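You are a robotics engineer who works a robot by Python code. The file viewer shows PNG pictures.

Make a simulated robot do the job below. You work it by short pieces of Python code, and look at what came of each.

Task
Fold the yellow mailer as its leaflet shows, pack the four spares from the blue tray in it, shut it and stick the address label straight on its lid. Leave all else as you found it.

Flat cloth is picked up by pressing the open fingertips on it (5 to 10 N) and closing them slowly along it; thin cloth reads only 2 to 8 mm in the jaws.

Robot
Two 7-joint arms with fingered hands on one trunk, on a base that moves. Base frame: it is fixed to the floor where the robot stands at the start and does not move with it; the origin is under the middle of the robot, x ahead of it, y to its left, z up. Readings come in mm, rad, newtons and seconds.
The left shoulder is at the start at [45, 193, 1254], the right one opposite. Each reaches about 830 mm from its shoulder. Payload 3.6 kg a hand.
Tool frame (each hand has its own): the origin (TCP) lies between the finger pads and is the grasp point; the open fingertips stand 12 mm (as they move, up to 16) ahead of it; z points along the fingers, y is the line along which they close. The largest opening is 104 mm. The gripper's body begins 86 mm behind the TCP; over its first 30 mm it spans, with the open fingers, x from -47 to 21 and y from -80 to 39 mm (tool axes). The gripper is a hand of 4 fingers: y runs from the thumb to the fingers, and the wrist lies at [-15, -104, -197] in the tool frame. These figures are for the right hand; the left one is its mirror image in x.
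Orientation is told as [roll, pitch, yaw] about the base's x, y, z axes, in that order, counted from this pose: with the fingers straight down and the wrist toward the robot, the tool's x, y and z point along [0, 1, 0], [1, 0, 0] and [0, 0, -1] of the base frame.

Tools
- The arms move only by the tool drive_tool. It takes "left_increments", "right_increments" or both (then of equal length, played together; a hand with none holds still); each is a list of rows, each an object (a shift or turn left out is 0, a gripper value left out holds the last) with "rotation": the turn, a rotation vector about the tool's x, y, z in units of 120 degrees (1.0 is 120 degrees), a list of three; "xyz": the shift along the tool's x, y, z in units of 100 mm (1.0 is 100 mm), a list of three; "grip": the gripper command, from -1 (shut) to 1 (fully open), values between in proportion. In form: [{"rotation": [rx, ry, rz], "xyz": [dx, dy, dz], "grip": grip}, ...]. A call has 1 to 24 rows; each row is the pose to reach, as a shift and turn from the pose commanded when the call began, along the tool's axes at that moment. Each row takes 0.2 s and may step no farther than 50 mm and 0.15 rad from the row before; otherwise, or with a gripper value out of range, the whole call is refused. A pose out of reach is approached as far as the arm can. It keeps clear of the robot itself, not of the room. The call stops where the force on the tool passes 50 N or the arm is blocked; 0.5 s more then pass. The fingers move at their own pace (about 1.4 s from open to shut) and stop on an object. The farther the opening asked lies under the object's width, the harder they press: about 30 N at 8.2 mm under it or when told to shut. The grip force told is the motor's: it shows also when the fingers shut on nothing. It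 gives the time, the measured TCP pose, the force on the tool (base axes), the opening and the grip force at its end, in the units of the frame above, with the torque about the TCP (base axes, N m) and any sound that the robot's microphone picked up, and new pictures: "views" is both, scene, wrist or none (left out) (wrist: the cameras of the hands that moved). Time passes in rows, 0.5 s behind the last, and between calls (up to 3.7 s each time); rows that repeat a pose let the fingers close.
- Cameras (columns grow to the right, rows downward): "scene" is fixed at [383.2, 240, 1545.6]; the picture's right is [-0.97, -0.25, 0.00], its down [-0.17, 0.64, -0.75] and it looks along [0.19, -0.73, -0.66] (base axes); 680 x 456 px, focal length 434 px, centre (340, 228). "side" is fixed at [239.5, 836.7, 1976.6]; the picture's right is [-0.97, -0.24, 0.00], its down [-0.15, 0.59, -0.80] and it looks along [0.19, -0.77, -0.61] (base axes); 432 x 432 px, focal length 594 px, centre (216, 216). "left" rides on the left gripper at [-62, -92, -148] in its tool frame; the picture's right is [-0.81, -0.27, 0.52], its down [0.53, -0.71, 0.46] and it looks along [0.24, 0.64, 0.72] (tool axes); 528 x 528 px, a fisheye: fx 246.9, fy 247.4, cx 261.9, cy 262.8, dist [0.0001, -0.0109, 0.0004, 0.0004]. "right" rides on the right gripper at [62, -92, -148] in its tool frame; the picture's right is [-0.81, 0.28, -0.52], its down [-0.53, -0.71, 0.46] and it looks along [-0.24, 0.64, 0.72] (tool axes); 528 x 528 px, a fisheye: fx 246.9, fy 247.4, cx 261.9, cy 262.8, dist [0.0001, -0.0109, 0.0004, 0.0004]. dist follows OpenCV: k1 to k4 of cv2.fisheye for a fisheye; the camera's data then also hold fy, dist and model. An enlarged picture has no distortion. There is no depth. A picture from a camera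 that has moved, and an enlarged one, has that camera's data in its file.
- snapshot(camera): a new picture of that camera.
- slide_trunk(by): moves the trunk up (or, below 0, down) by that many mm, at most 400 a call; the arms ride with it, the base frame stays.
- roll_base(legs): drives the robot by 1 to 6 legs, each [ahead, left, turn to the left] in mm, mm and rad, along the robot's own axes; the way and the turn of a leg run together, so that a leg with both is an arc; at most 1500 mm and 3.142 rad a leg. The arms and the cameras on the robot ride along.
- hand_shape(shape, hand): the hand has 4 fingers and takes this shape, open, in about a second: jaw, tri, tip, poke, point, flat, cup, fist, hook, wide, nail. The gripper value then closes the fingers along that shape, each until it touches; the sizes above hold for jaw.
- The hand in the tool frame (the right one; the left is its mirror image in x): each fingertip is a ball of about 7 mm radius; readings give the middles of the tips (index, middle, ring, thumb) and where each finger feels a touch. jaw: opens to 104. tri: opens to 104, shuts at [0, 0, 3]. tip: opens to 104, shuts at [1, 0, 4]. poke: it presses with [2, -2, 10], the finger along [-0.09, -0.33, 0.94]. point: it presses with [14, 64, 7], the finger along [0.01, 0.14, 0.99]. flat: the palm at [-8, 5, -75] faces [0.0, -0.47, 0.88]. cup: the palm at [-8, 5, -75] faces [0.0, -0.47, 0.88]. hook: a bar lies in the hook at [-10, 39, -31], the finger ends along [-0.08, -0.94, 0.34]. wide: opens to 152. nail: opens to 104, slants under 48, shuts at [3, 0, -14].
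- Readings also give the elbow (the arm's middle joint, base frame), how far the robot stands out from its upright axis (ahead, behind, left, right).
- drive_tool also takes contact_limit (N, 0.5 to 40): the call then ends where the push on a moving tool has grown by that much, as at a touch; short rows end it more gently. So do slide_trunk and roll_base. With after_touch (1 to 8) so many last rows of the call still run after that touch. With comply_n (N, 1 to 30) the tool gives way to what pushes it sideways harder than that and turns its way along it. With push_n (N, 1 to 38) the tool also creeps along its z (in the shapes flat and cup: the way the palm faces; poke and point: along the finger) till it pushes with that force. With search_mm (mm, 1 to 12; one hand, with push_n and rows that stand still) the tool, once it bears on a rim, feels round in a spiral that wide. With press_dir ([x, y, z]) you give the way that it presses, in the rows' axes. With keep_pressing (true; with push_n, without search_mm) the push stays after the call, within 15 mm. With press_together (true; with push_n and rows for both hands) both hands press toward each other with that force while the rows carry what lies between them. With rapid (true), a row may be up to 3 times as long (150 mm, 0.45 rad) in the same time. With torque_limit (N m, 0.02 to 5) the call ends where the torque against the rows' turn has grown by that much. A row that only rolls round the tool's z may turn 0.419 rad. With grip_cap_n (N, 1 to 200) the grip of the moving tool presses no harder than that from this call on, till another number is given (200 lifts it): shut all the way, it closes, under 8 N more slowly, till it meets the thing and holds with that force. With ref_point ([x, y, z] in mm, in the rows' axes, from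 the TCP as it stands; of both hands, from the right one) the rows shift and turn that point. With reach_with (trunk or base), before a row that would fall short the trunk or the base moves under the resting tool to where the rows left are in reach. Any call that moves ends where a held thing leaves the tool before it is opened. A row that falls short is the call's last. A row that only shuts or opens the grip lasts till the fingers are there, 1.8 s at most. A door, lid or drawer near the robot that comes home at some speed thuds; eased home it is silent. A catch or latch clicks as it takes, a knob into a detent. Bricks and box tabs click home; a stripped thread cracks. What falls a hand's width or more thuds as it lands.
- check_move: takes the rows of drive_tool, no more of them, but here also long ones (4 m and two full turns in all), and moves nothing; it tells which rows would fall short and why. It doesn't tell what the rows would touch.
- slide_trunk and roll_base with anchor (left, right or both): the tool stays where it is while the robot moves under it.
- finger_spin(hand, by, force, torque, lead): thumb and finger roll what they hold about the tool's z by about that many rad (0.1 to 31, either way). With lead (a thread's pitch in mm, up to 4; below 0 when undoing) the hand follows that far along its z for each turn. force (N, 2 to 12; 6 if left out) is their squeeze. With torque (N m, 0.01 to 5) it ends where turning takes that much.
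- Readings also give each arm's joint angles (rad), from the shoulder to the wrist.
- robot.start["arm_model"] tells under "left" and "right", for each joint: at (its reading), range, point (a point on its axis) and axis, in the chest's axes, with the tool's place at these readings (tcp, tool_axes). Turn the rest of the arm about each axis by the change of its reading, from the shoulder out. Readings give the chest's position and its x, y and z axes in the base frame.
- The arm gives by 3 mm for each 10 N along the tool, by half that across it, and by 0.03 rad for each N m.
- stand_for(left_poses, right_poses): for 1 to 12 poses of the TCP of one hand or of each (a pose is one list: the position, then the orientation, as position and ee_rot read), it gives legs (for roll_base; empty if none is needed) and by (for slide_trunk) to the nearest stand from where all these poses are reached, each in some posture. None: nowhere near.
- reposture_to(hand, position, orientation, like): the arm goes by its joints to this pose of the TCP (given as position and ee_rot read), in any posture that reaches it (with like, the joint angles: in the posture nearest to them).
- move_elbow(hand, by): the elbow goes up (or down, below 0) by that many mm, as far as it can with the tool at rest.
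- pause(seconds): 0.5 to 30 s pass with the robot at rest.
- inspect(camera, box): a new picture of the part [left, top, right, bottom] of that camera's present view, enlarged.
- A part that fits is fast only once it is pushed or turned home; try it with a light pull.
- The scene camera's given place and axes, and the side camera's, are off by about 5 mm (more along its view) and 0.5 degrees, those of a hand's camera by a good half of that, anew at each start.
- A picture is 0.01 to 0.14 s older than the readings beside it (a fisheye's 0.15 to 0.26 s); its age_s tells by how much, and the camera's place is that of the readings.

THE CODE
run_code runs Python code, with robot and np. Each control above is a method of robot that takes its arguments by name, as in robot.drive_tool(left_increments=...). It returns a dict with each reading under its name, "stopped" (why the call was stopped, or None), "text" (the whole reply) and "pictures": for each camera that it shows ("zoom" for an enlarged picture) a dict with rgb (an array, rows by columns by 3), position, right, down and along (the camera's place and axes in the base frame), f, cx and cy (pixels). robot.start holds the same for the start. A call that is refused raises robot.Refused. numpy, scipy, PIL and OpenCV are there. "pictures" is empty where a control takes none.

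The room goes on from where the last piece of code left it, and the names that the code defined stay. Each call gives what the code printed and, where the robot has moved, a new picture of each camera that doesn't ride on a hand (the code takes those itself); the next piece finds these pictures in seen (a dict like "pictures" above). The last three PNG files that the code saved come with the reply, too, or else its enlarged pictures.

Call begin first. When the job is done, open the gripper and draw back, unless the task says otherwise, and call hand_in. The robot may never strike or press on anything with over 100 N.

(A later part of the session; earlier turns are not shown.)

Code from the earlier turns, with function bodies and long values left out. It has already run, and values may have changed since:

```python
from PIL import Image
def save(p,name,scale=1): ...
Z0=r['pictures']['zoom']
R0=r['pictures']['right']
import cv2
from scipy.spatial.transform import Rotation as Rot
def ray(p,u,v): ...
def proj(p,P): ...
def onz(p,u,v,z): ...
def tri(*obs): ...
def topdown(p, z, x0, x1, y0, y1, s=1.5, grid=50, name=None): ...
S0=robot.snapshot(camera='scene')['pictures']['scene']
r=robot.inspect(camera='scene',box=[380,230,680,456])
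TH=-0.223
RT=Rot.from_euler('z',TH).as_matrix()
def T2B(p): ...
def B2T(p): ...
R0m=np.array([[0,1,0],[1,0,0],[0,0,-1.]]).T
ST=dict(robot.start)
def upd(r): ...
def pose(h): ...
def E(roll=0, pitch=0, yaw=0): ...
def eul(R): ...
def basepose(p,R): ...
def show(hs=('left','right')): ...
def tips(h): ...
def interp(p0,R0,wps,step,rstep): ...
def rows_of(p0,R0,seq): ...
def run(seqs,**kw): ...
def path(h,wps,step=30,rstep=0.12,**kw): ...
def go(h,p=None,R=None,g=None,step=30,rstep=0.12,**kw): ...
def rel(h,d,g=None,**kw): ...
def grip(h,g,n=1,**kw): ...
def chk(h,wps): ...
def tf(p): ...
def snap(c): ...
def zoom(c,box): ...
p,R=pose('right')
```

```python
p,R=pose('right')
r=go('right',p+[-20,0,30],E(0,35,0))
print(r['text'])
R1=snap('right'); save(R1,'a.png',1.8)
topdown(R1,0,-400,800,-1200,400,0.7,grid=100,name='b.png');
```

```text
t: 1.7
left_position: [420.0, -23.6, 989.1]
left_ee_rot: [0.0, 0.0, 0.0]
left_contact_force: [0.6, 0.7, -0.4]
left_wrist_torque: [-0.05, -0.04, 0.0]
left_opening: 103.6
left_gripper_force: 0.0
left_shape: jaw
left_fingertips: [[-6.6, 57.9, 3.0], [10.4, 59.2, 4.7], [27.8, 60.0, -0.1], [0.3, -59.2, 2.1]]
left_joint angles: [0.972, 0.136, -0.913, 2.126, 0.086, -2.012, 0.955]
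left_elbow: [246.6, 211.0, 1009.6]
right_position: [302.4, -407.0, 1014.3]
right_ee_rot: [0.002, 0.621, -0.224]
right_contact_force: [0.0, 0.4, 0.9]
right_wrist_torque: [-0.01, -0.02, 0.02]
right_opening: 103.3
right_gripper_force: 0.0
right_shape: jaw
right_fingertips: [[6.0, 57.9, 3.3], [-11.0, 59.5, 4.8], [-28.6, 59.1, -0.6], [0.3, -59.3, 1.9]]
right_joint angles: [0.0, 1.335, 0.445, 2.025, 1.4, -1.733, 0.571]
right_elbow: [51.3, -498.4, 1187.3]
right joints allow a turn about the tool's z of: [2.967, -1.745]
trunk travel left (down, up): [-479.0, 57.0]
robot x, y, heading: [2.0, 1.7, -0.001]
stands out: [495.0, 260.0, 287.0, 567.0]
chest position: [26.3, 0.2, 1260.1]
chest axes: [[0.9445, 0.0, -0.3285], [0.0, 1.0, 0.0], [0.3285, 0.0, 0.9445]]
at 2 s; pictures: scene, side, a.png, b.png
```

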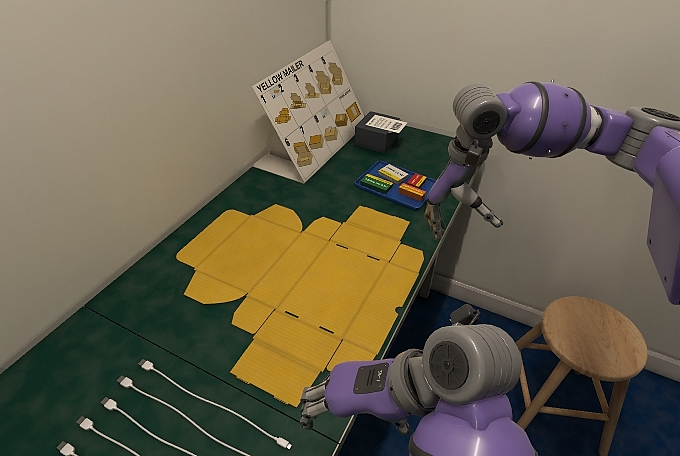

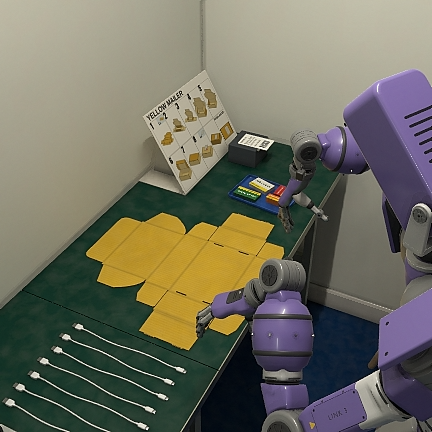

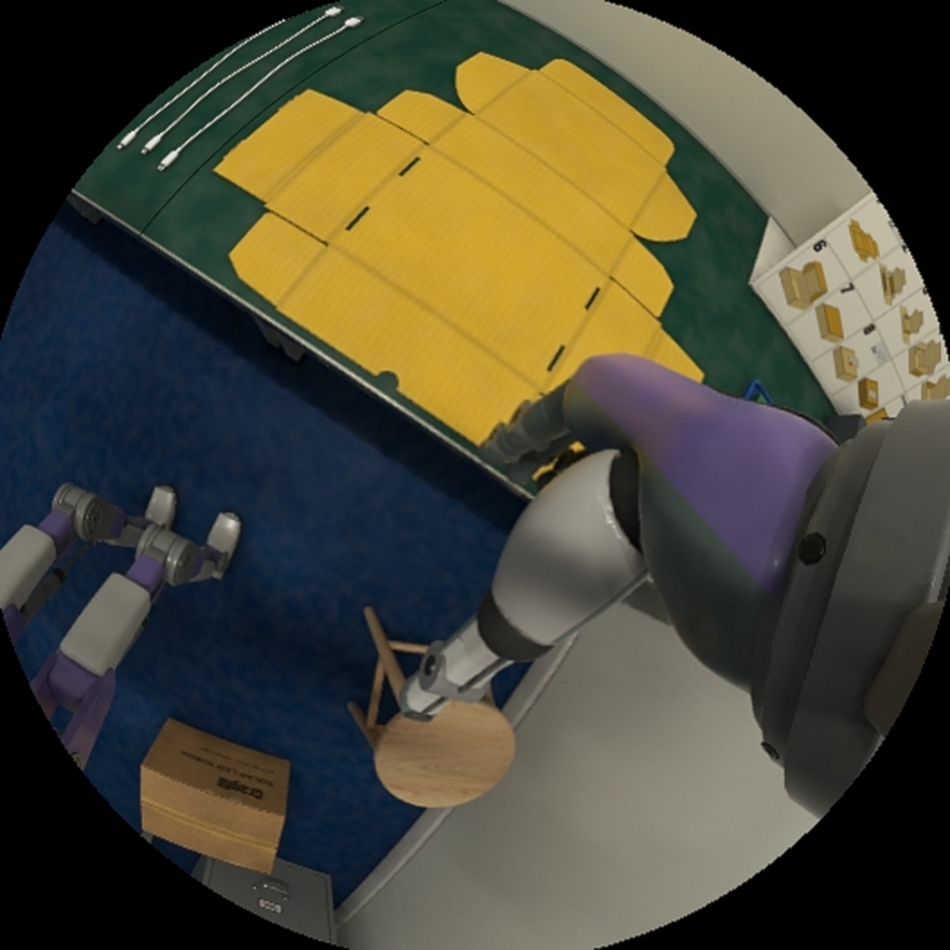

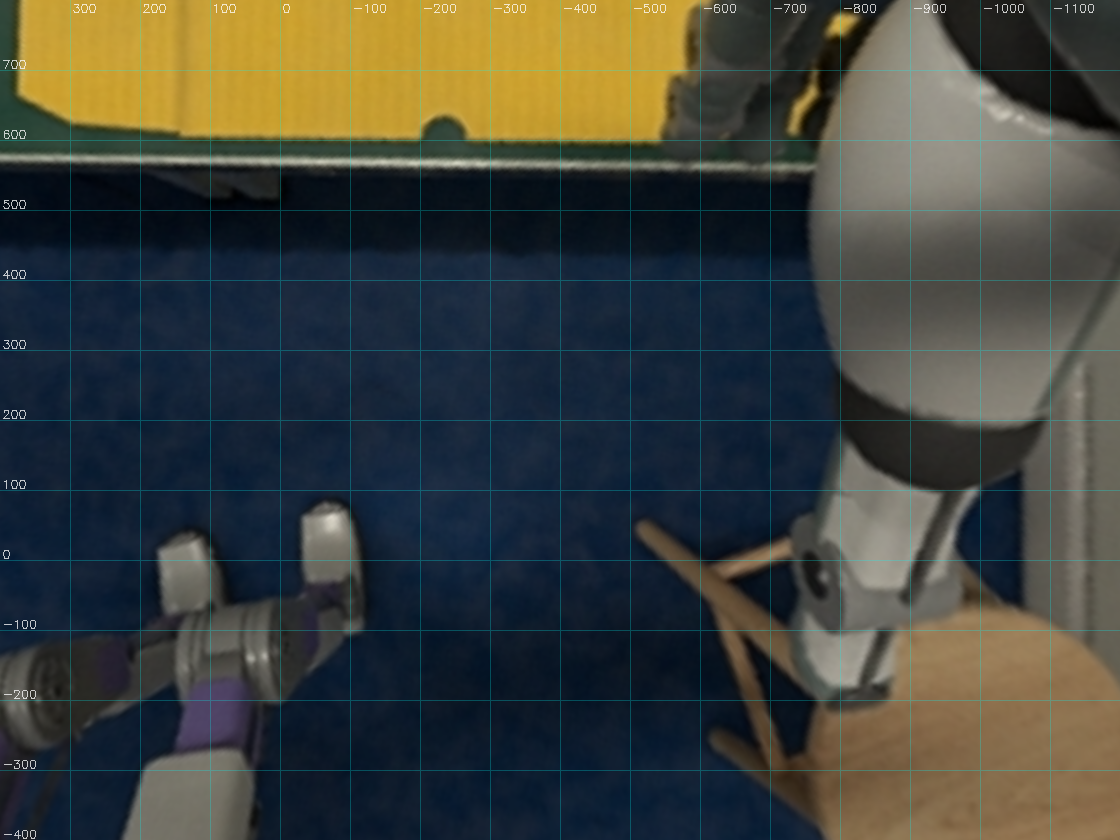

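```python
r=go('right',[420,-260,1010],E(0,-20,12.8))
r=go('left',[400,270,1010],E(0,-20,12.8))
show()
r=upd(robot.roll_base(legs=[[0,0,TH],[170,0,0],[0,-255,0]]))
print(r['text'])
show()
```

```text
left p [ 399.3  270.7 1009.4] eul [ -0.2 -19.9  13.1] F [-0.4  0.1  0.2] open 103.6 gF 0.1 jaw q [0.68, 0.88, -0.6, 2.45, 0.17, -1.43, 0.99]
right p [ 421.2 -264.1 1008. ] eul [  0.1 -20.2  13.1] F [ 0.1 -0.7  0. ] open 103.3 gF 0.1 jaw q [-0.26, 0.58, 0.7, 2.51, 0.81, -1.08, 0.13]
t: 10.8
left_position: [583.8, -218.9, 1009.1]
left_ee_rot: [-0.004, -0.345, -0.225]
left_contact_force: [-0.7, -0.2, 0.7]
left_wrist_torque: [-0.01, -0.01, -0.01]
left_opening: 103.6
left_gripper_force: 0.0
left_shape: jaw
left_fingertips: [[-6.6, 57.9, 3.0], [10.4, 59.2, 4.7], [27.8, 60.0, -0.1], [0.3, -59.2, 2.1]]
left_joint angles: [0.679, 0.876, -0.602, 2.454, 0.166, -1.431, 0.988]
left_elbow: [341.7, 93.3, 1059.8]
right_position: [367.3, -706.5, 1007.8]
right_ee_rot: [-0.001, -0.354, -0.224]
right_contact_force: [0.7, -0.3, 0.3]
right_wrist_torque: [0.01, -0.02, 0.01]
right_opening: 103.3
right_gripper_force: 0.0
right_shape: jaw
right_fingertips: [[6.0, 57.9, 3.3], [-11.0, 59.5, 4.8], [-28.6, 59.1, -0.6], [0.3, -59.3, 1.9]]
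right_joint angles: [-0.258, 0.579, 0.698, 2.51, 0.806, -1.08, 0.134]
right_elbow: [-53.7, -635.5, 1035.2]
trunk travel left (down, up): [-479.0, 57.0]
robot x, y, heading: [103.1, -288.4, -0.227]
stands out: [518.0, 260.0, 497.0, 454.0]
chest position: [130.8, -291.9, 1261.7]
chest axes: [[0.9204, -0.2169, -0.3254], [0.2293, 0.9734, -0.0005], [0.3168, -0.0742, 0.9456]]
left p [ 617.8  -84.4 1009.1] eul [ -0.2 -19.8  -0.1] F [-0.6 -0.3  0.7] open 103.6 gF 0.0 jaw q [0.68, 0.88, -0.6, 2.45, 0.17, -1.43, 0.99]
right p [ 514.5 -607.8 1007.8] eul [ -0.1 -20.3  -0.1] F [ 0.7 -0.1  0.3] open 103.3 gF 0.0 jaw q [-0.26, 0.58, 0.7, 2.51, 0.81, -1.08, 0.13]
at 11 s; pictures: scene, side
```

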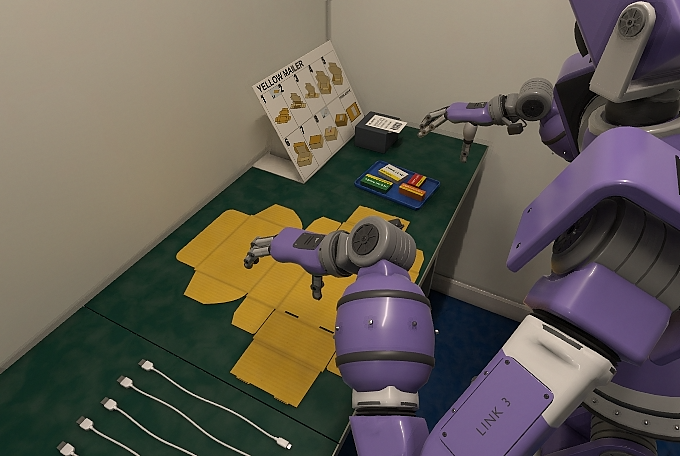

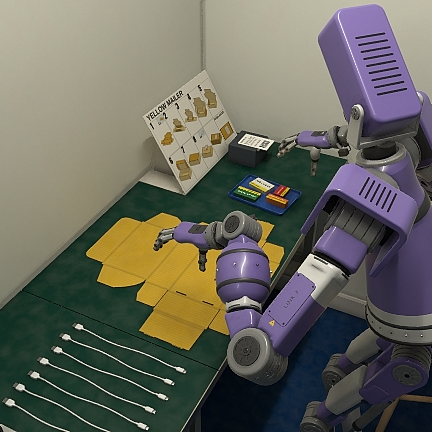

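```python
r=upd(robot.hand_shape(shape='nail',hand='left'))
print(ST['left_fingertips'],ST['left_opening'])
go('left',[680,-60,1000],E(0,0,0))
def G(mm): return mm/52-1
for mm in (60,46,30,10,0,40):
    grip('left',G(mm)); print(mm,ST['left_opening'],ST['left_fingertips'])
show('left')
SC=snap('scene')
def zoomat(cam,P,half,name=None,scale=1.5,asp=1.0):
    p=snap(cam); c=proj(p,P); d=np.linalg.norm(np.asarray(P)-p['position']); hp=half/d*p['f']
    H,W=p['rgb'].shape[:2]
    box=[max(0,c[0]-hp*asp),max(0,c[1]-hp),min(W,c[0]+hp*asp),min(H,c[1]+hp)]
    z=zoom(cam,box)
    if name: save(z,name,scale)
    return z
z=zoomat('scene',pose('left')[0]+[0,0,30],70,'a.png')
z=zoomat('left',pose('left')[0],60,'b.png')
z=zoomat('side',pose('left')[0]+[0,0,30],80,'c.png',2)
```

```text
[[0.0, 55.7, 2.7], [9.2, -3.9, -43.4], [25.7, -7.2, -50.5], [0.3, -59.2, 2.1]] 101.7
60 60.5 [[0.0, 36.0, -5.2], [9.2, -3.9, -47.8], [25.1, -6.6, -54.9], [-0.8, -37.2, -4.8]]
46 45.5 [[-0.7, 29.8, -13.8], [8.5, -4.1, -47.5], [25.1, -6.6, -54.9], [-1.1, -30.8, -15.2]]
30 29.8 [[-2.5, 21.9, -13.9], [8.9, -5.0, -47.8], [25.1, -6.6, -54.9], [-0.6, -23.0, -14.8]]
10 11.1 [[-2.7, 12.6, -13.2], [9.3, -2.9, -47.0], [24.6, -7.7, -56.0], [-1.9, -13.0, -15.8]]
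0 0.0 [[-4.6, 3.9, -12.4], [9.3, -2.9, -47.0], [24.6, -7.7, -56.0], [-1.9, -7.7, -14.2]]
40 40.4 [[-1.6, 27.1, -13.6], [9.3, -2.9, -47.0], [24.6, -7.7, -56.0], [-0.9, -27.8, -14.3]]
left p [680.2 -60.  999.9] eul [ 0.2 -0.1  0.2] F [ 0.1 -0.2 -0.3] open 40.4 gF 0.1 nail q [1.0, 0.75, -0.59, 2.03, 0.61, -1.57, 0.74]
at 20 s; pictures: scene, side, a.png, b.png, c.png
```

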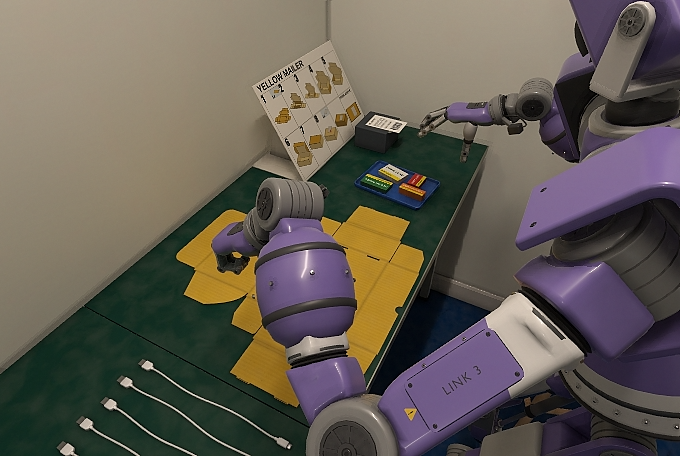

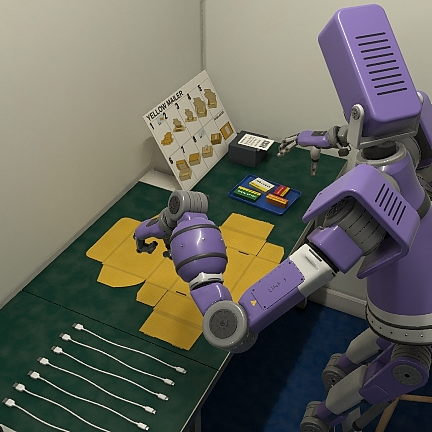

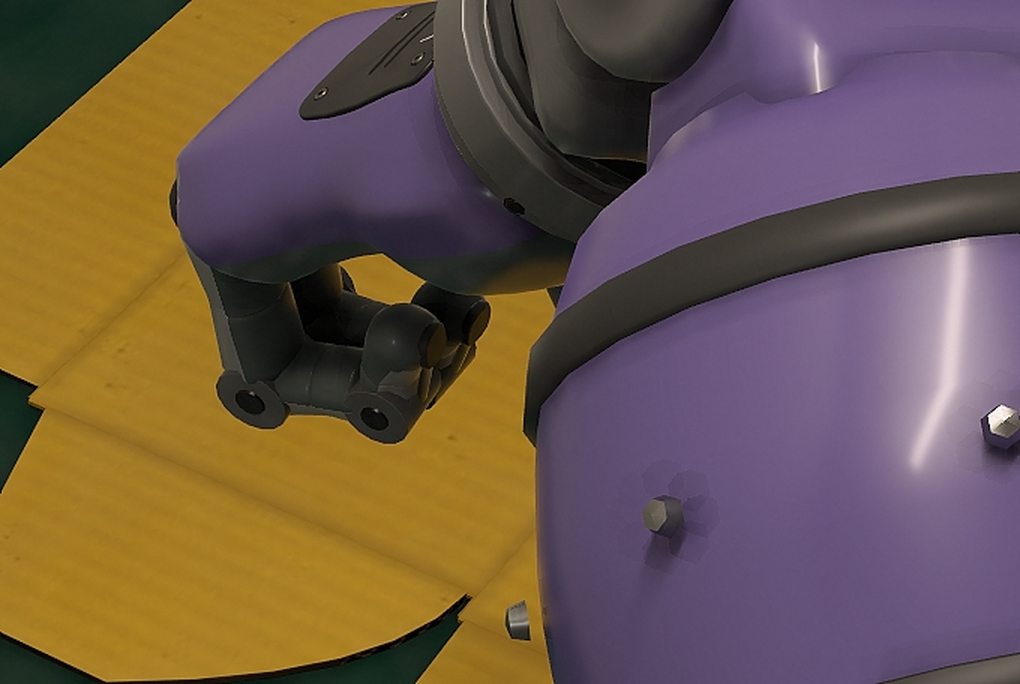

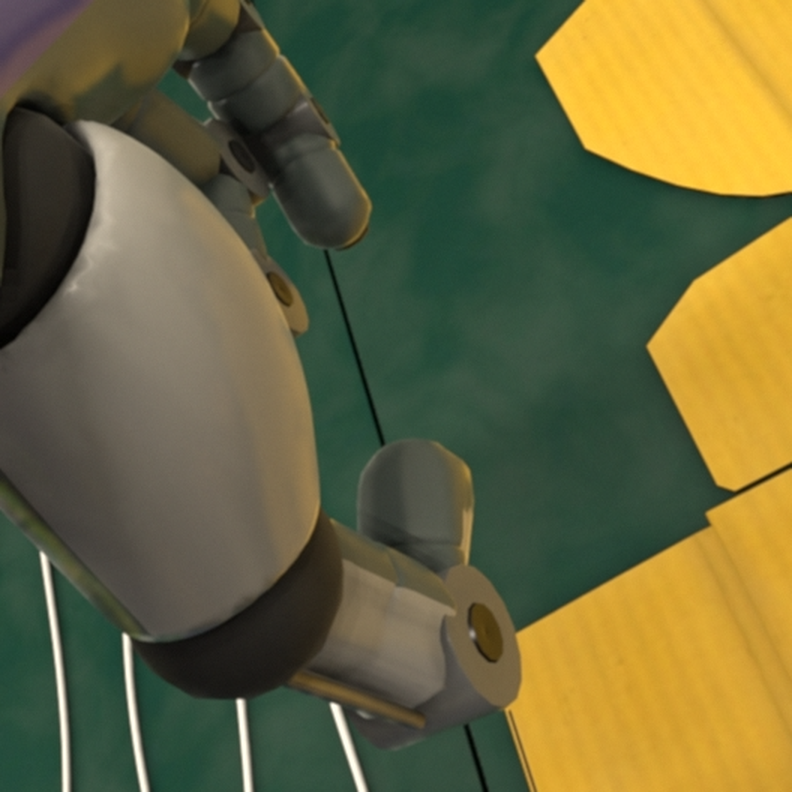

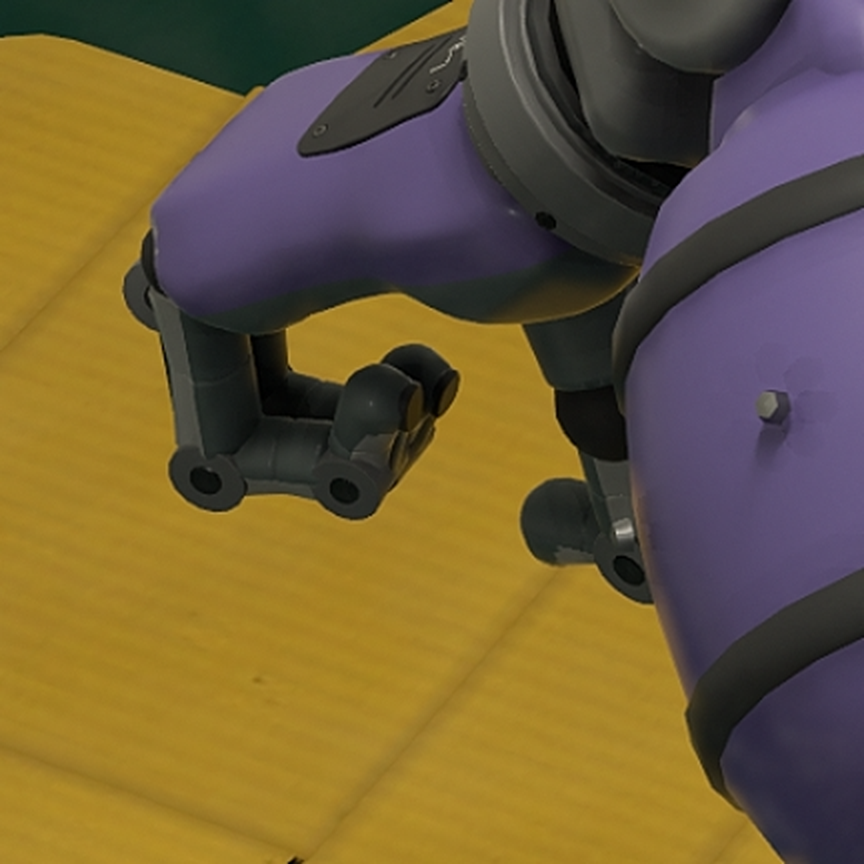

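```python
go('left',[480,230,1000],E(0,-20,20))
SC=snap('scene')
P=np.array([640,-300,1060.])
xa=SC['position']-P; xa/=np.linalg.norm(xa)
ya=np.array([1,0,0.3]); ya-=xa*(ya@xa); ya/=np.linalg.norm(ya)
Rv=np.stack([xa,ya,np.cross(xa,ya)],1); print(eul(Rv))
print(chk('right',[(P,Rv)]))
go('right',P,Rv); show()
def profile(h,cam='scene',x=0,name=None,s=3.5):
    p,R=pose(h)
    z=zoomat(cam,p+R@[0,0,-50],130)
    ys=np.arange(-130,130,1/s); zs=np.arange(-190,30,1/s)
    Zg,Yg=np.meshgrid(zs,ys,indexing='ij')
    Pw=p+np.stack([np.full_like(Yg,x),Yg,Zg],-1)@R.T
    uv=proj(z,Pw).astype(np.float32)
    im=cv2.remap(np.ascontiguousarray(z['rgb']),uv[...,0],uv[...,1],cv2.INTER_CUBIC)
    im=np.clip(im*1.5,0,255).astype(np.uint8)
    ov=im.copy()
    for y in range(-120,130,20):
        c=int((y+130)*s); cv2.line(ov,(c,0),(c,im.shape[0]),(0,255,255),1); cv2.putText(im,str(y),(c+2,12),0,0.4,(255,255,255),1)
    for zz in range(-180,30,20):
        c=int((zz+190)*s); cv2.line(ov,(0,c),(im.shape[1],c),(0,255,255),1); cv2.putText(im,str(zz),(2,c-2),0,0.4,(255,255,255),1)
    im=cv2.addWeighted(im,0.75,ov,0.25,0)
    for t in ST[h+'_fingertips']: cv2.circle(im,(int((t[1]+130)*s),int((t[2]+190)*s)),3,(255,0,0),-1)
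    if name: Image.fromarray(im).save(name)
    return im
profile('right',name='a.png')
grip('right',-1); profile('right',name='b.png'); print(ST['right_fingertips'])
upd(robot.hand_shape(shape='nail',hand='right')); grip('right',G(44)); profile('right',name='c.png'); print(ST['right_fingertips'])
```

```text
[ 38.8 -24.    9.2]
right hand would fall short: row 1 (row 1: joint 4 at its end (1 is at the shoulder); short by 314.0 mm and 0.698 rad; another posture of the arm reaches the last pose; with reach_with the robot looks for a place from which the rows are in reach)
right fingertips at the last pose, as now bent (base frame): [[612.0, -430.0, 1084.0], [616.0, -443.0, 1074.0], [618.0, -459.0, 1067.0], [506.0, -429.0, 1034.0]]
  >> right hand out of reach, approached as far as the arm can: row 2 (row 2: joint 4 at its end (1 is at the shoulder); short by 19.0 mm and 0.035 rad)
left p [481.  230.1 996.7] eul [ -0.2 -19.9  19.7] F [ 0.1  0.9 -0.3] open 40.2 gF 0.1 nail q [0.9, 2.13, -1.45, 2.31, -0.49, -0.57, 2.35]
right p [ 530.2 -576.3 1014.2] eul [  4.  -20.5   1.1] F [ 1.2  0.6 -0.8] open 103.3 gF 0.1 jaw q [-0.17, 0.61, 0.6, 2.51, 0.81, -1.11, 0.21]
[[6.0, 2.3, 3.9], [-10.9, 3.2, 4.4], [-27.3, 4.3, -0.1], [0.8, -8.4, 3.4]]
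[[1.0, 27.6, -13.9], [-9.2, -3.9, -46.8], [-25.3, -7.1, -55.8], [1.3, -28.6, -15.1]]
at 31 s; pictures: scene, side, a.png, b.png, c.png
```

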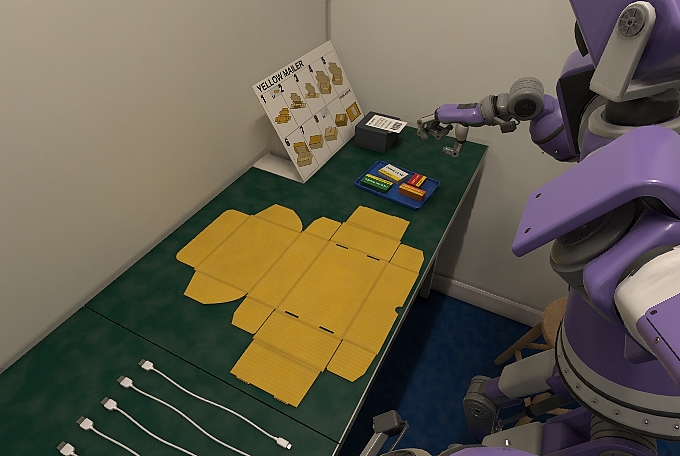

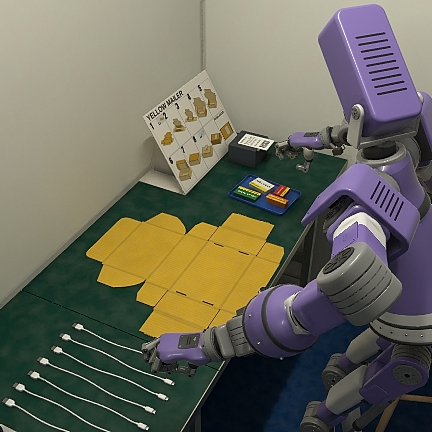

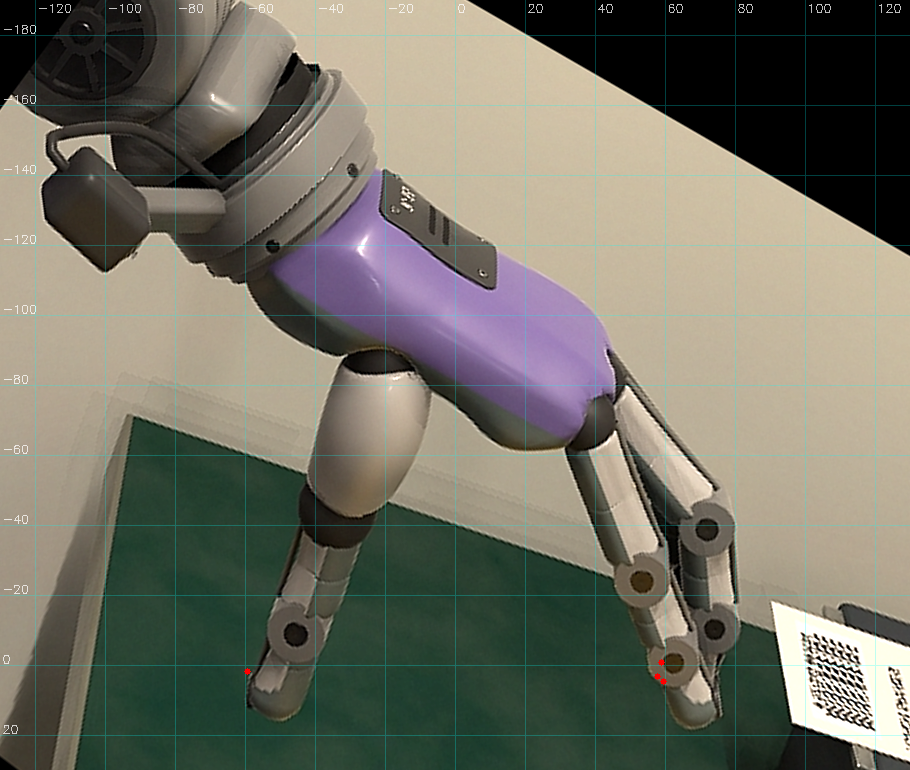

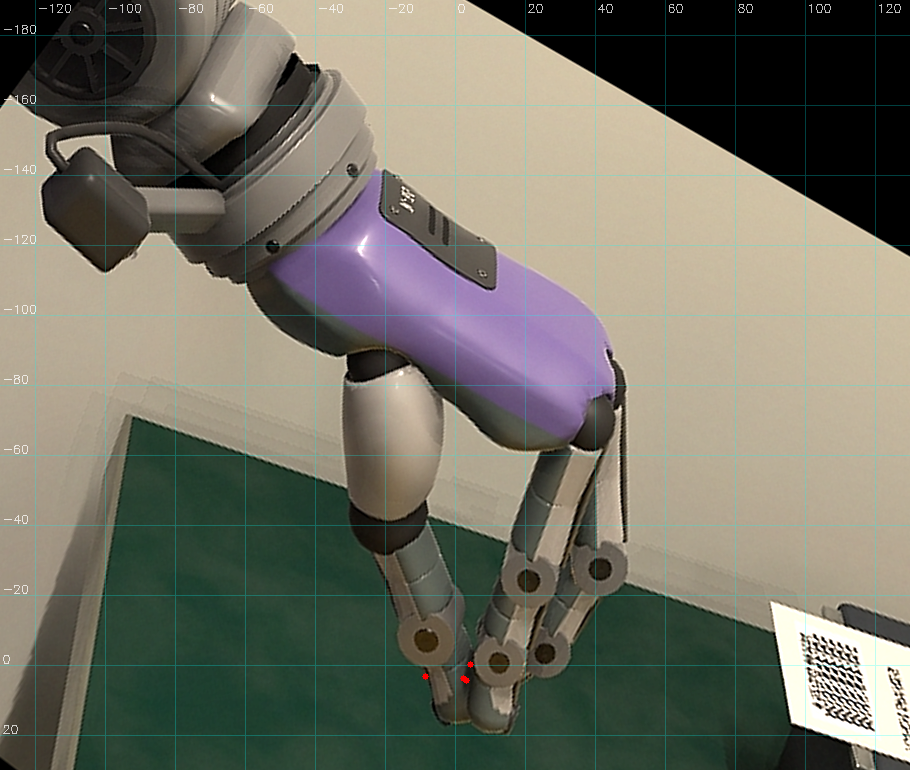

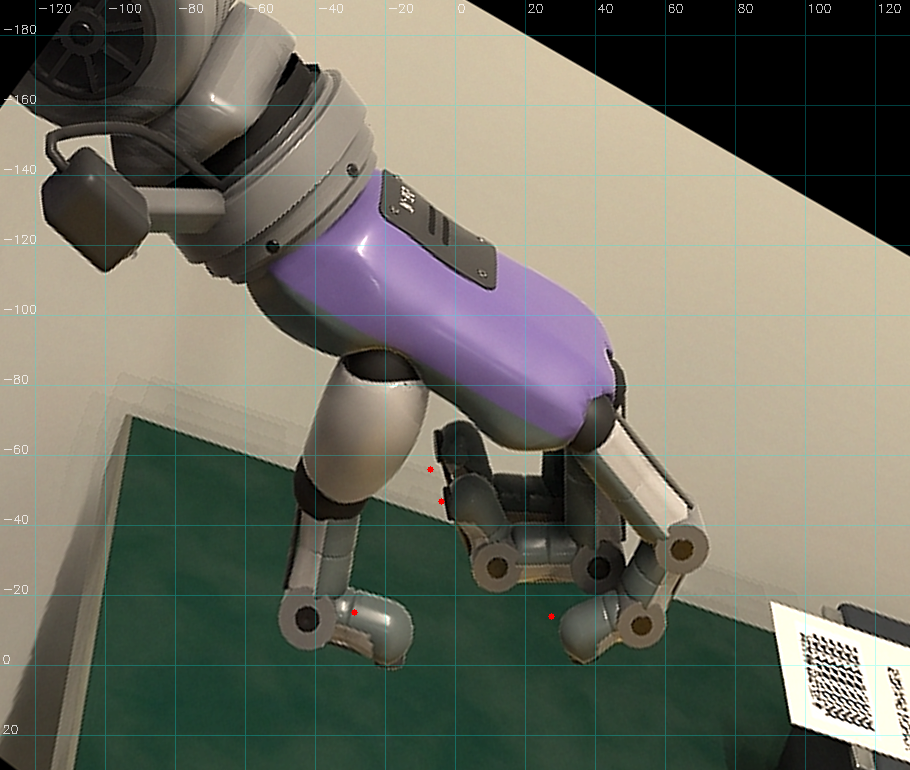

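```python
from scipy.optimize import least_squares
AM=robot.start['arm_model']
def rodr(a,t):
    K=np.array([[0,-a[2],a[1]],[a[2],0,-a[0]],[-a[1],a[0],0]])
    return np.eye(3)+np.sin(t)*K+(1-np.cos(t))*K@K
def chest():
    return B2T(ST['chest position']), RT.T@np.array(ST['chest axes']).T
def fk(h,q,ch=None,full=False):
    m=AM[h]; c,C=ch or chest()
    R=np.eye(3);t=np.zeros(3);pts=[];axs=[]
    for i in range(7):
        a=np.array(m['axis'][i]);a=a/np.linalg.norm(a);pt=np.array(m['point'][i])
        pts.append(c+C@(R@pt+t));axs.append(C@R@a)
        Ri=rodr(a,q[i]-m['at'][i]); ti=pt-Ri@pt
        t=R@ti+t;R=R@Ri
    p=c+C@(R@np.array(m['tcp'])+t); Rr=C@R@np.array(m['tool_axes']).T
    return (p,Rr,np.array(pts),np.array(axs)) if full else (p,Rr)
for h in('left','right'):
    p,R,pts,_=fk(h,ST[h+'_joint angles'],full=True); p2,R2=pose(h)
    print(p-p2,np.degrees(Rot.from_matrix(R.T@R2).as_rotvec()),pts[3],B2T(ST[h+'_elbow']),pts[1],pts[5])
QN={'left':np.array([0.7,0.7,-0.6,1.7,0.4,-1.0,0.6]),'right':np.array([0.7,0.7,0.6,1.7,-0.4,-1.0,-0.6])}
def ik(h,p,R,q0=None,ch=None,w=1.0,iters=80):
    lim=np.array(AM[h]['range']); mid=lim.mean(1); hw=(lim[:,1]-lim[:,0])/2
    q=np.array(q0 if q0 is not None else ST[h+'_joint angles'],float)
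    for it in range(iters):
        pp,RR,pts,axs=fk(h,q,ch,True)
        e=np.r_[(p-pp)/300,Rot.from_matrix(R@RR.T).as_rotvec()]
        J=np.vstack([np.cross(axs,pp-pts).T/300,axs.T])
        Jp=J.T@np.linalg.inv(J@J.T+1e-4*np.eye(6))
        x=(q-mid)/hw
        g=-(x**5)*0.3*w
        dq=Jp@e+(np.eye(7)-Jp@J)@g
        n=np.abs(dq).max()
        if n>0.25: dq*=0.25/n
        q=np.clip(q+dq,lim[:,0],lim[:,1])
        if n<1e-4: break
    pp,RR,pts,_=fk(h,q,ch,True)
    err=np.linalg.norm(p-pp)+300*np.linalg.norm(Rot.from_matrix(R@RR.T).as_rotvec())
    return q,err,np.minimum(q-lim[:,0],lim[:,1]-q).min(),pts
def iks(h,p,R,n=12,ch=None,verbose=True):
    rng=np.random.default_rng(0);lim=np.array(AM[h]['range']);out=[]
    for i in range(n):
        q0=np.array(ST[h+'_joint angles']) if i==0 else rng.uniform(lim[:,0]*0.7,lim[:,1]*0.7)
        q,e,mg,pts=ik(h,np.asarray(p,float),R,q0,ch)
        if e<2 and not any(np.abs(q-o[0]).max()<0.4 for o in out): out.append((q,mg,pts[3],i))
    if verbose:
        for q,mg,el,i in out: print('  ',i,[round(float(x),2) for x in q],'margin',round(mg,2),'elbow',el)
        if not out: print('   none')
    return out
for h,p,R in [('left',[630,-180,815],E(0,0,0)),('left',[630,-20,815],E(0,0,-90)),('left',[630,-150,815],E(0,0,-45)),('right',[630,-330,815],E(0,0,0)),('right',[630,-500,815],E(0,0,90)),('right',[490,-300,815],E(0,0,0)),('right',[980,-300,815],E(0,-10,0))]:
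    print(h,p,eul(R)); iks(h,p,R)
```

```text
[1.1 1.8 1.8] [ 0.  -0.1  0.1] [ 142.7  217.6 1374.1] [ 143.3  215.4 1374.6] [ 213.1  -63.1 1254. ] [ 321.5  190.6 1148.1]
[ 0.7  0.9 -0.8] [-0.  -0.2  0. ] [ 110.  -640.8 1027.8] [ 107.  -642.3 1025.6] [ 209.9 -448.3 1254. ] [ 365.4 -608.1 1160.1]
left [630, -180, 815] [0. 0. 0.]
   0 [0.85, 0.55, -1.06, 1.85, 0.14, -1.31, 1.11] margin 0.66 elbow [ 364.9   75.7 1017.6]
   2 [1.49, 0.6, -1.88, 1.85, -2.79, 1.17, -1.44] margin 0.07 elbow [ 460.7   88.5 1136.2]
   6 [0.55, 0.3, -0.62, 1.85, -0.03, -1.34, 0.7] margin 0.66 elbow [301.4  11.3 962.7]
left [630, -20, 815] [  0.   0. -90.]
   0 [1.19, 0.89, -1.24, 1.28, -1.23, 1.07, 1.66] margin 0.94 elbow [ 387.   160.1 1119.3]
   2 [1.56, -0.29, 1.86, 1.28, -1.05, -1.7, -2.7] margin 0.11 elbow [ 499.  -128.  1143.7]
   3 [0.88, 0.73, -0.63, 1.28, 1.52, -1.35, -1.44] margin 0.66 elbow [ 363.   130.  1058.1]
left [630, -150, 815] [  0.   0. -45.]
   0 [0.94, 0.77, -1.07, 1.76, 0.83, -0.81, 0.1] margin 0.76 elbow [ 364.2  134.6 1063.6]
   2 [1.54, 0.81, -1.89, 1.76, -2.39, 0.48, -2.51] margin 0.47 elbow [ 431.2  142.  1161.7]
   3 [0.58, 0.47, -0.47, 1.76, 0.71, -1.13, -0.29] margin 0.76 elbow [309.9  64.9 984.9]
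   4 [0.49, 0.22, -0.2, 1.76, -2.57, 1.3, 2.61] margin 0.3 elbow [289.8  -2.6 956.3]
right [630, -330, 815] [0. 0. 0.]
   0 [0.6, 0.34, -0.71, 1.84, -0.0, -1.34, 0.77] margin 0.67 elbow [ 311.2 -534.9  970.4]
   2 [1.5, 0.58, -1.89, 1.84, -2.78, 1.16, -1.44] margin 0.08 elbow [ 459.  -597.9 1136.6]
right [630, -500, 815] [ 0.  0. 90.]
   0 [0.98, 0.78, -0.82, 1.24, 1.65, -1.27, -1.47] margin 0.73 elbow [ 367.6 -654.2 1078. ]
   2 [1.55, -0.28, 1.84, 1.24, -1.05, -1.71, -2.69] margin 0.12 elbow [ 497.1 -392.2 1141.9]
   4 [1.18, 0.87, -1.2, 1.24, -1.25, 1.1, 1.64] margin 0.9 elbow [ 382.3 -670.  1115. ]
right [490, -300, 815] [0. 0. 0.]
   0 [0.12, 0.2, -0.66, 2.19, -0.37, -1.39, 0.65] margin 0.32 elbow [ 166.  -492.   946.8]
right [980, -300, 815] [  0. -10.   0.]
   none
at 31 s; pictures: none, as the robot has not moved
```

```python
QN=np.array([0.8,0.6,-0.8,1.9,0.4,-1.2,0.6])
def repos(h,p,R,like=None):
    q,e,mg,pts=ik(h,np.asarray(p,float),R,QN if like is None else like)
    print('repos',h,[round(float(x),2) for x in q],'err',round(e,1),'margin',round(mg,2))
    if e>3: print('NO IK'); return
    P,O=basepose(p,R)
    r=upd(robot.reposture_to(hand=h,position=P,orientation=O,like=[float(x) for x in q]))
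    if r['stopped']: print('STOPPED',r['stopped'])
    return r
repos('right',[660,-450,960],E(0,0,20))
repos('left',[660,-30,960],E(0,0,-20))
show()
save(snap('left'),'a.png',1.5); save(snap('right'),'b.png',1.5)
```

```text
repos right [1.15, 1.0, -0.96, 2.0, 0.87, -1.12, 0.56] err 0.0 margin 0.51
repos left [1.07, 1.08, -0.86, 1.99, 0.94, -1.08, 0.48] err 0.0 margin 0.52
left p [660.1 -30.9 959. ] eul [  0.1  -0.1 -20.2] F [ 0.7 -0.3  0. ] open 40.2 gF 0.1 nail q [1.06, 1.08, -0.85, 1.99, 0.93, -1.07, 0.47]
right p [ 661.8 -449.7  960.2] eul [-0.1 -0.1 19.9] F [ 0.2 -1.  -0.5] open 43.9 gF 0.1 nail q [1.11, 0.98, -0.91, 2.0, 0.86, -1.14, 0.55]
at 36 s; pictures: scene, side, a.png, b.png
```

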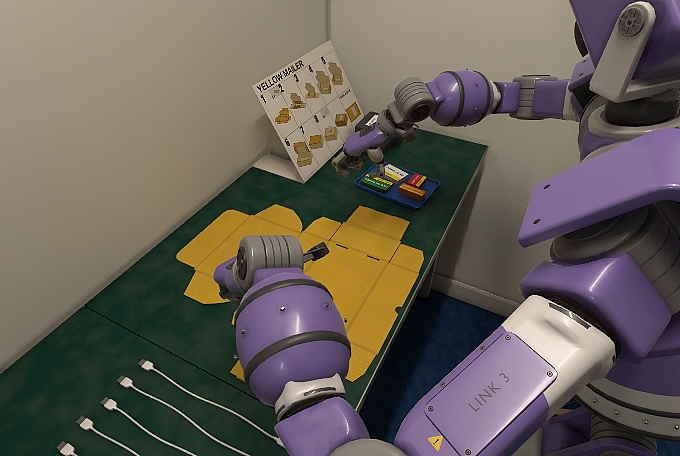

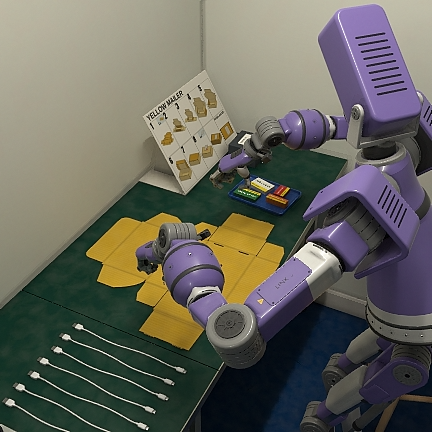

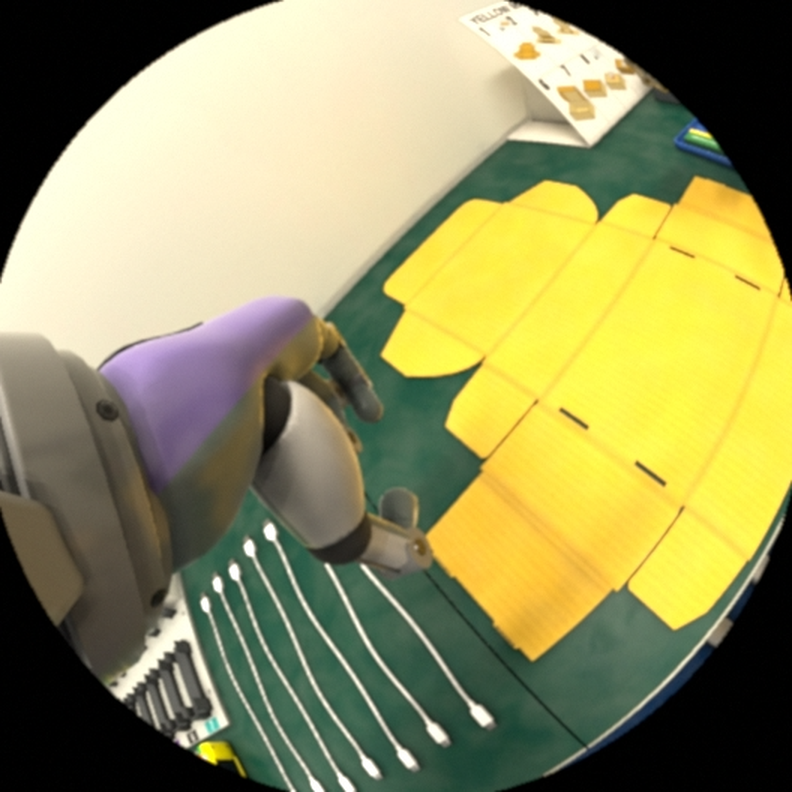

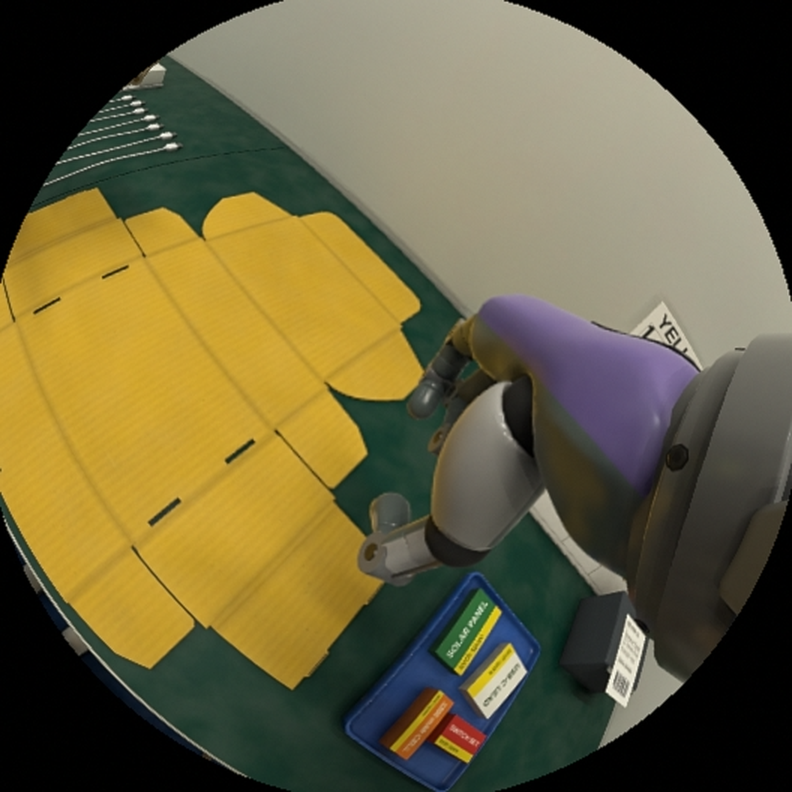

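```python
CAL=[('scene',SC),('left',snap('left')),('right',snap('right')),('right',R1)]
CAL.append(('scene',tf(Z0)))
def both(lw,rw,step=30,rstep=0.12,**kw):
    a=interp(*pose('left'),lw,step,rstep); b=interp(*pose('right'),rw,step,rstep)
    return run({'left':a,'right':b},**kw)
for (u,dv,z,ro,pi,ya) in [(620,220,900,0,10,0),(720,260,1000,0,20,40),(660,200,930,-20,0,60),(560,200,900,0,0,10)]:
    both([([u,-255+dv,z],E(ro,pi,-ya))],[([u,-255-dv,z],E(-ro,pi,ya))])
    upd(robot.pause(seconds=0.6))
    CAL+= [('left',snap('left')),('right',snap('right'))]
    show()
both([([520,0,900],E(0,0,-10))],[([515,-540,900],E(0,0,10))])
for h,P in(('left',[515,0,825]),('right',[515,-510,825])):
    go(h,P,E(0,0,0),G(40))
    r=rel(h,[0,0,-35],step=2,contact_limit=2)
    upd(robot.pause(seconds=0.6)); show(h); print(tips(h)); 
print(r['text'])
save(snap('left'),'a.png',1.5); save(snap('right'),'b.png',1.5)
```

```text
left p [620.8 -33.6 900.3] eul [-0.1 10.1 -0.1] F [0.6 0.3 0.2] open 40.2 gF 0.1 nail q [0.97, 0.99, -0.9, 2.02, 0.73, -1.32, 0.89]
right p [ 617.5 -475.4  900. ] eul [-0.1  9.8  0.1] F [-0.3  0.6  0.1] open 43.9 gF 0.2 nail q [1.0, 0.97, -0.93, 2.02, 0.71, -1.33, 0.9]
left p [ 717.     3.7 1001. ] eul [  0.   20.1 -39.5] F [-0.3  0.9 -0.1] open 40.2 gF 0.1 nail q [1.44, 0.76, -0.9, 1.36, 1.24, -1.53, -0.23]
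right p [ 721.5 -515.9  999.5] eul [ 0.6 20.2 40.3] F [-0.4 -1.2  0.5] open 43.9 gF 0.1 nail q [1.48, 0.73, -0.95, 1.32, 1.26, -1.51, -0.26]
left p [662.4 -54.8 928.8] eul [-19.9   0.1 -60. ] F [-0.7 -0.7 -0.3] open 40.2 gF 0.1 nail q [1.12, 0.77, -0.72, 1.32, 1.67, -1.37, -0.67]
right p [ 661.7 -455.7  929.6] eul [19.8 -0.2 59.7] F [ 0.3  0.4 -0.4] open 43.9 gF 0.1 nail q [1.14, 0.77, -0.77, 1.33, 1.68, -1.35, -0.67]
left p [560.1 -54.2 900.6] eul [ -0.3  -0.1 -10.3] F [-0.2 -0.4 -0.3] open 40.2 gF 0.1 nail q [0.59, 1.09, -0.71, 2.32, 0.47, -1.16, 0.89]
right p [ 560.3 -455.1  899.5] eul [-0.1  0.1 10.3] F [-0.2 -0.2  0.2] open 43.9 gF 0.0 nail q [0.66, 1.08, -0.79, 2.31, 0.47, -1.17, 0.9]
STOPPED: stopped in row 17 (left hand): the force on the tool changed by as much as was asked; the commanded pose now lies on the row's line, as far along as the tool got
left p [516.4  -3.3 795.4] eul [-0.2  0.  -0.3] F [-1.   0.2  1.3] open 40.5 gF 0.0 nail q [0.25, 1.12, -0.7, 2.15, 0.11, -0.92, 1.17]
[[543.5  -5.  809. ]
 [513.6   6.2 842.4]
 [508.9  21.5 851.3]
 [488.6  -4.  809.7]]
STOPPED: stopped in row 16 (right hand): the force on the tool changed by as much as was asked; the commanded pose now lies on the row's line, as far along as the tool got
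right p [ 515.4 -507.5  795.4] eul [ 0.1  0.  -0.3] F [-0.6  0.2 -0.3] open 39.4 gF 0.1 nail q [0.33, 1.12, -0.79, 2.15, 0.1, -0.94, 1.2]
[[ 543.1 -507.2  809.5]
 [ 511.4 -516.8  842.2]
 [ 508.1 -532.3  850.9]
 [ 486.3 -505.1  810.4]]
t: 56.9
left_position: [502.7, -117.3, 795.7]
left_ee_rot: [-0.003, 0.002, -0.229]
left_contact_force: [-0.4, -0.2, -0.4]
left_wrist_torque: [0.02, 0.02, -0.02]
left_opening: 41.3
left_gripper_force: 0.1
left_shape: nail
left_fingertips: [[-1.6, 27.1, -13.6], [9.3, -2.9, -47.0], [24.6, -7.7, -56.0], [-0.9, -27.8, -14.3]]
left_joint angles: [0.251, 1.119, -0.702, 2.154, 0.11, -0.92, 1.168]
left_elbow: [264.8, 154.2, 1096.1]
right_position: [390.1, -609.7, 796.2]
right_ee_rot: [0.002, -0.002, -0.228]
right_contact_force: [-0.5, 0.4, 0.7]
right_wrist_torque: [0.04, 0.0, -0.02]
right_opening: 38.9
right_gripper_force: 0.1
right_shape: nail
right_fingertips: [[1.8, 27.6, -15.0], [-9.2, -3.9, -46.8], [-24.7, -7.2, -55.5], [2.3, -29.1, -15.0]]
right_touch: [[3.5, 31.5, -6.5], -, -, -]
right_joint angles: [0.333, 1.124, -0.791, 2.149, 0.103, -0.93, 1.199]
right_elbow: [63.2, -756.7, 1099.7]
right joints allow a turn about the tool's z of: [1.396, -0.698]
trunk travel left (down, up): [-479.0, 57.0]
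robot x, y, heading: [103.0, -288.7, -0.227]
stands out: [418.0, 260.0, 541.0, 541.0]
chest position: [131.2, -292.9, 1260.5]
chest axes: [[0.92, -0.2167, -0.3265], [0.2293, 0.9734, 0.0], [0.3178, -0.0748, 0.9452]]
stopped in row 16 (right hand): the force on the tool changed by as much as was asked; the commanded pose now lies on the row's line, as far along as the tool got
at 58 s; pictures: scene, side, a.png, b.png
```

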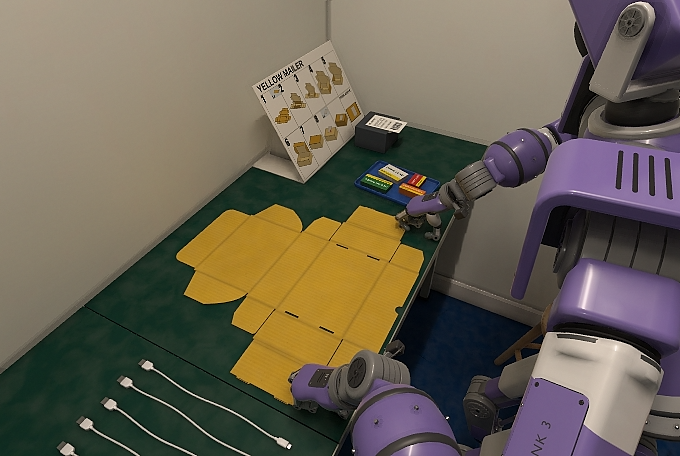

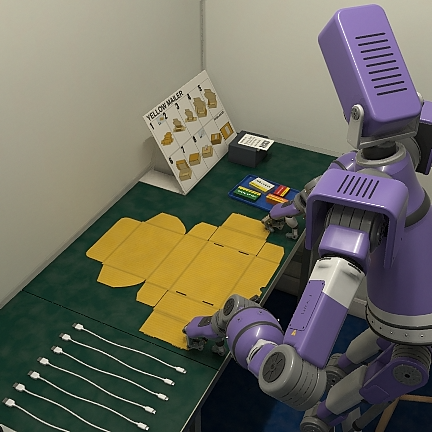

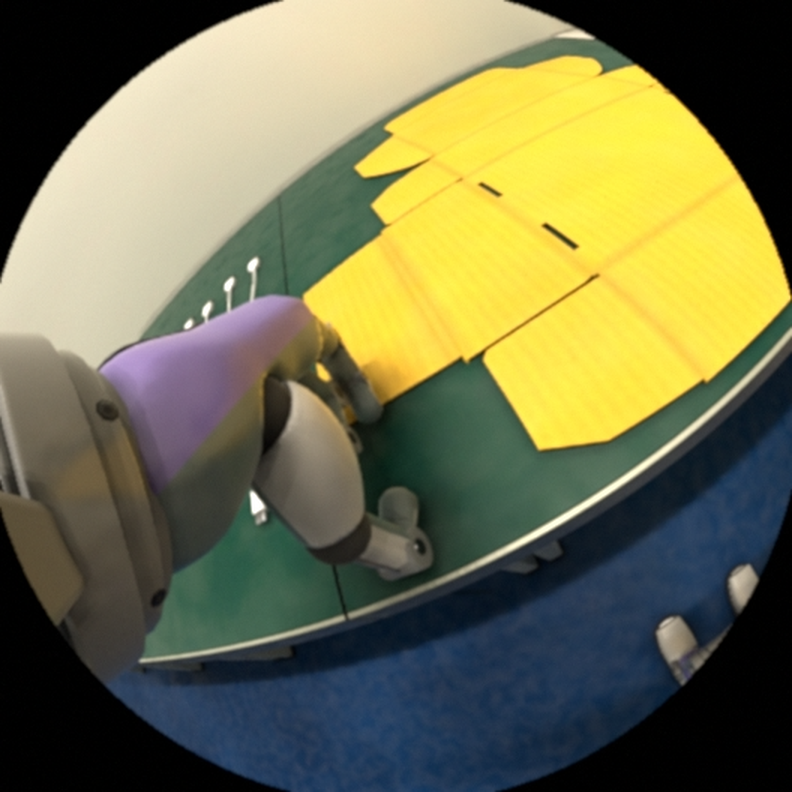

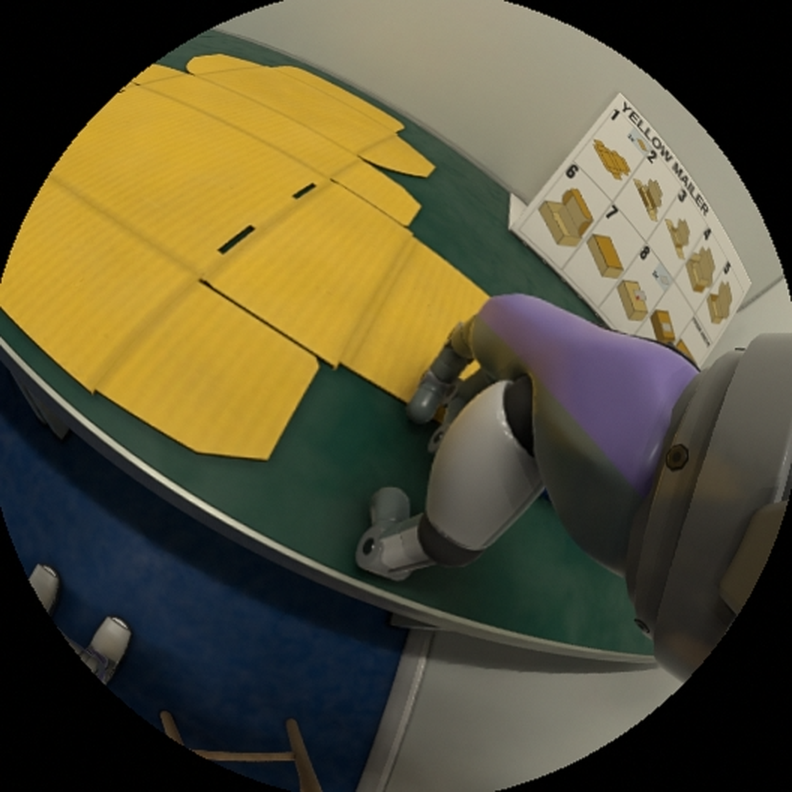

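```python
CAL+= [('left',snap('left')),('right',snap('right'))]
both([(pose('left')[0]+[0,0,60],E(0,0,0)),([560,200,1000],E(0,0,-10))],[(pose('right')[0]+[0,0,60],E(0,0,0)),([600,-560,980],E(0,0,10))])
show()
ZS=zoom('scene',[165,190,435,415]); ZD=zoom('side',[75,200,295,360])
CAL=[c for c in CAL if c[1] is not SC]+[('scene',ZS),('side',ZD)]
im=topdown(ZS,803,440,1040,-570,60,2,name='a.png')
topdown(ZD,803,440,1040,-570,60,1.5,name='b.png');
```

```text
left p [559.6 199.9 999.1] eul [ -0.   -0.4 -10.2] F [-0.5  0.3  0.2] open 41.3 gF 0.0 nail q [0.09, 2.23, -0.63, 1.94, 0.7, 0.16, 1.25]
right p [ 599.5 -563.5  980.7] eul [-0.1  0.1 10.1] F [ 0.6  0.1 -0.1] open 40.3 gF 0.0 nail q [0.73, 1.39, -0.57, 2.16, 0.98, -0.98, 0.61]
at 60 s; pictures: scene, side, a.png, b.png
```

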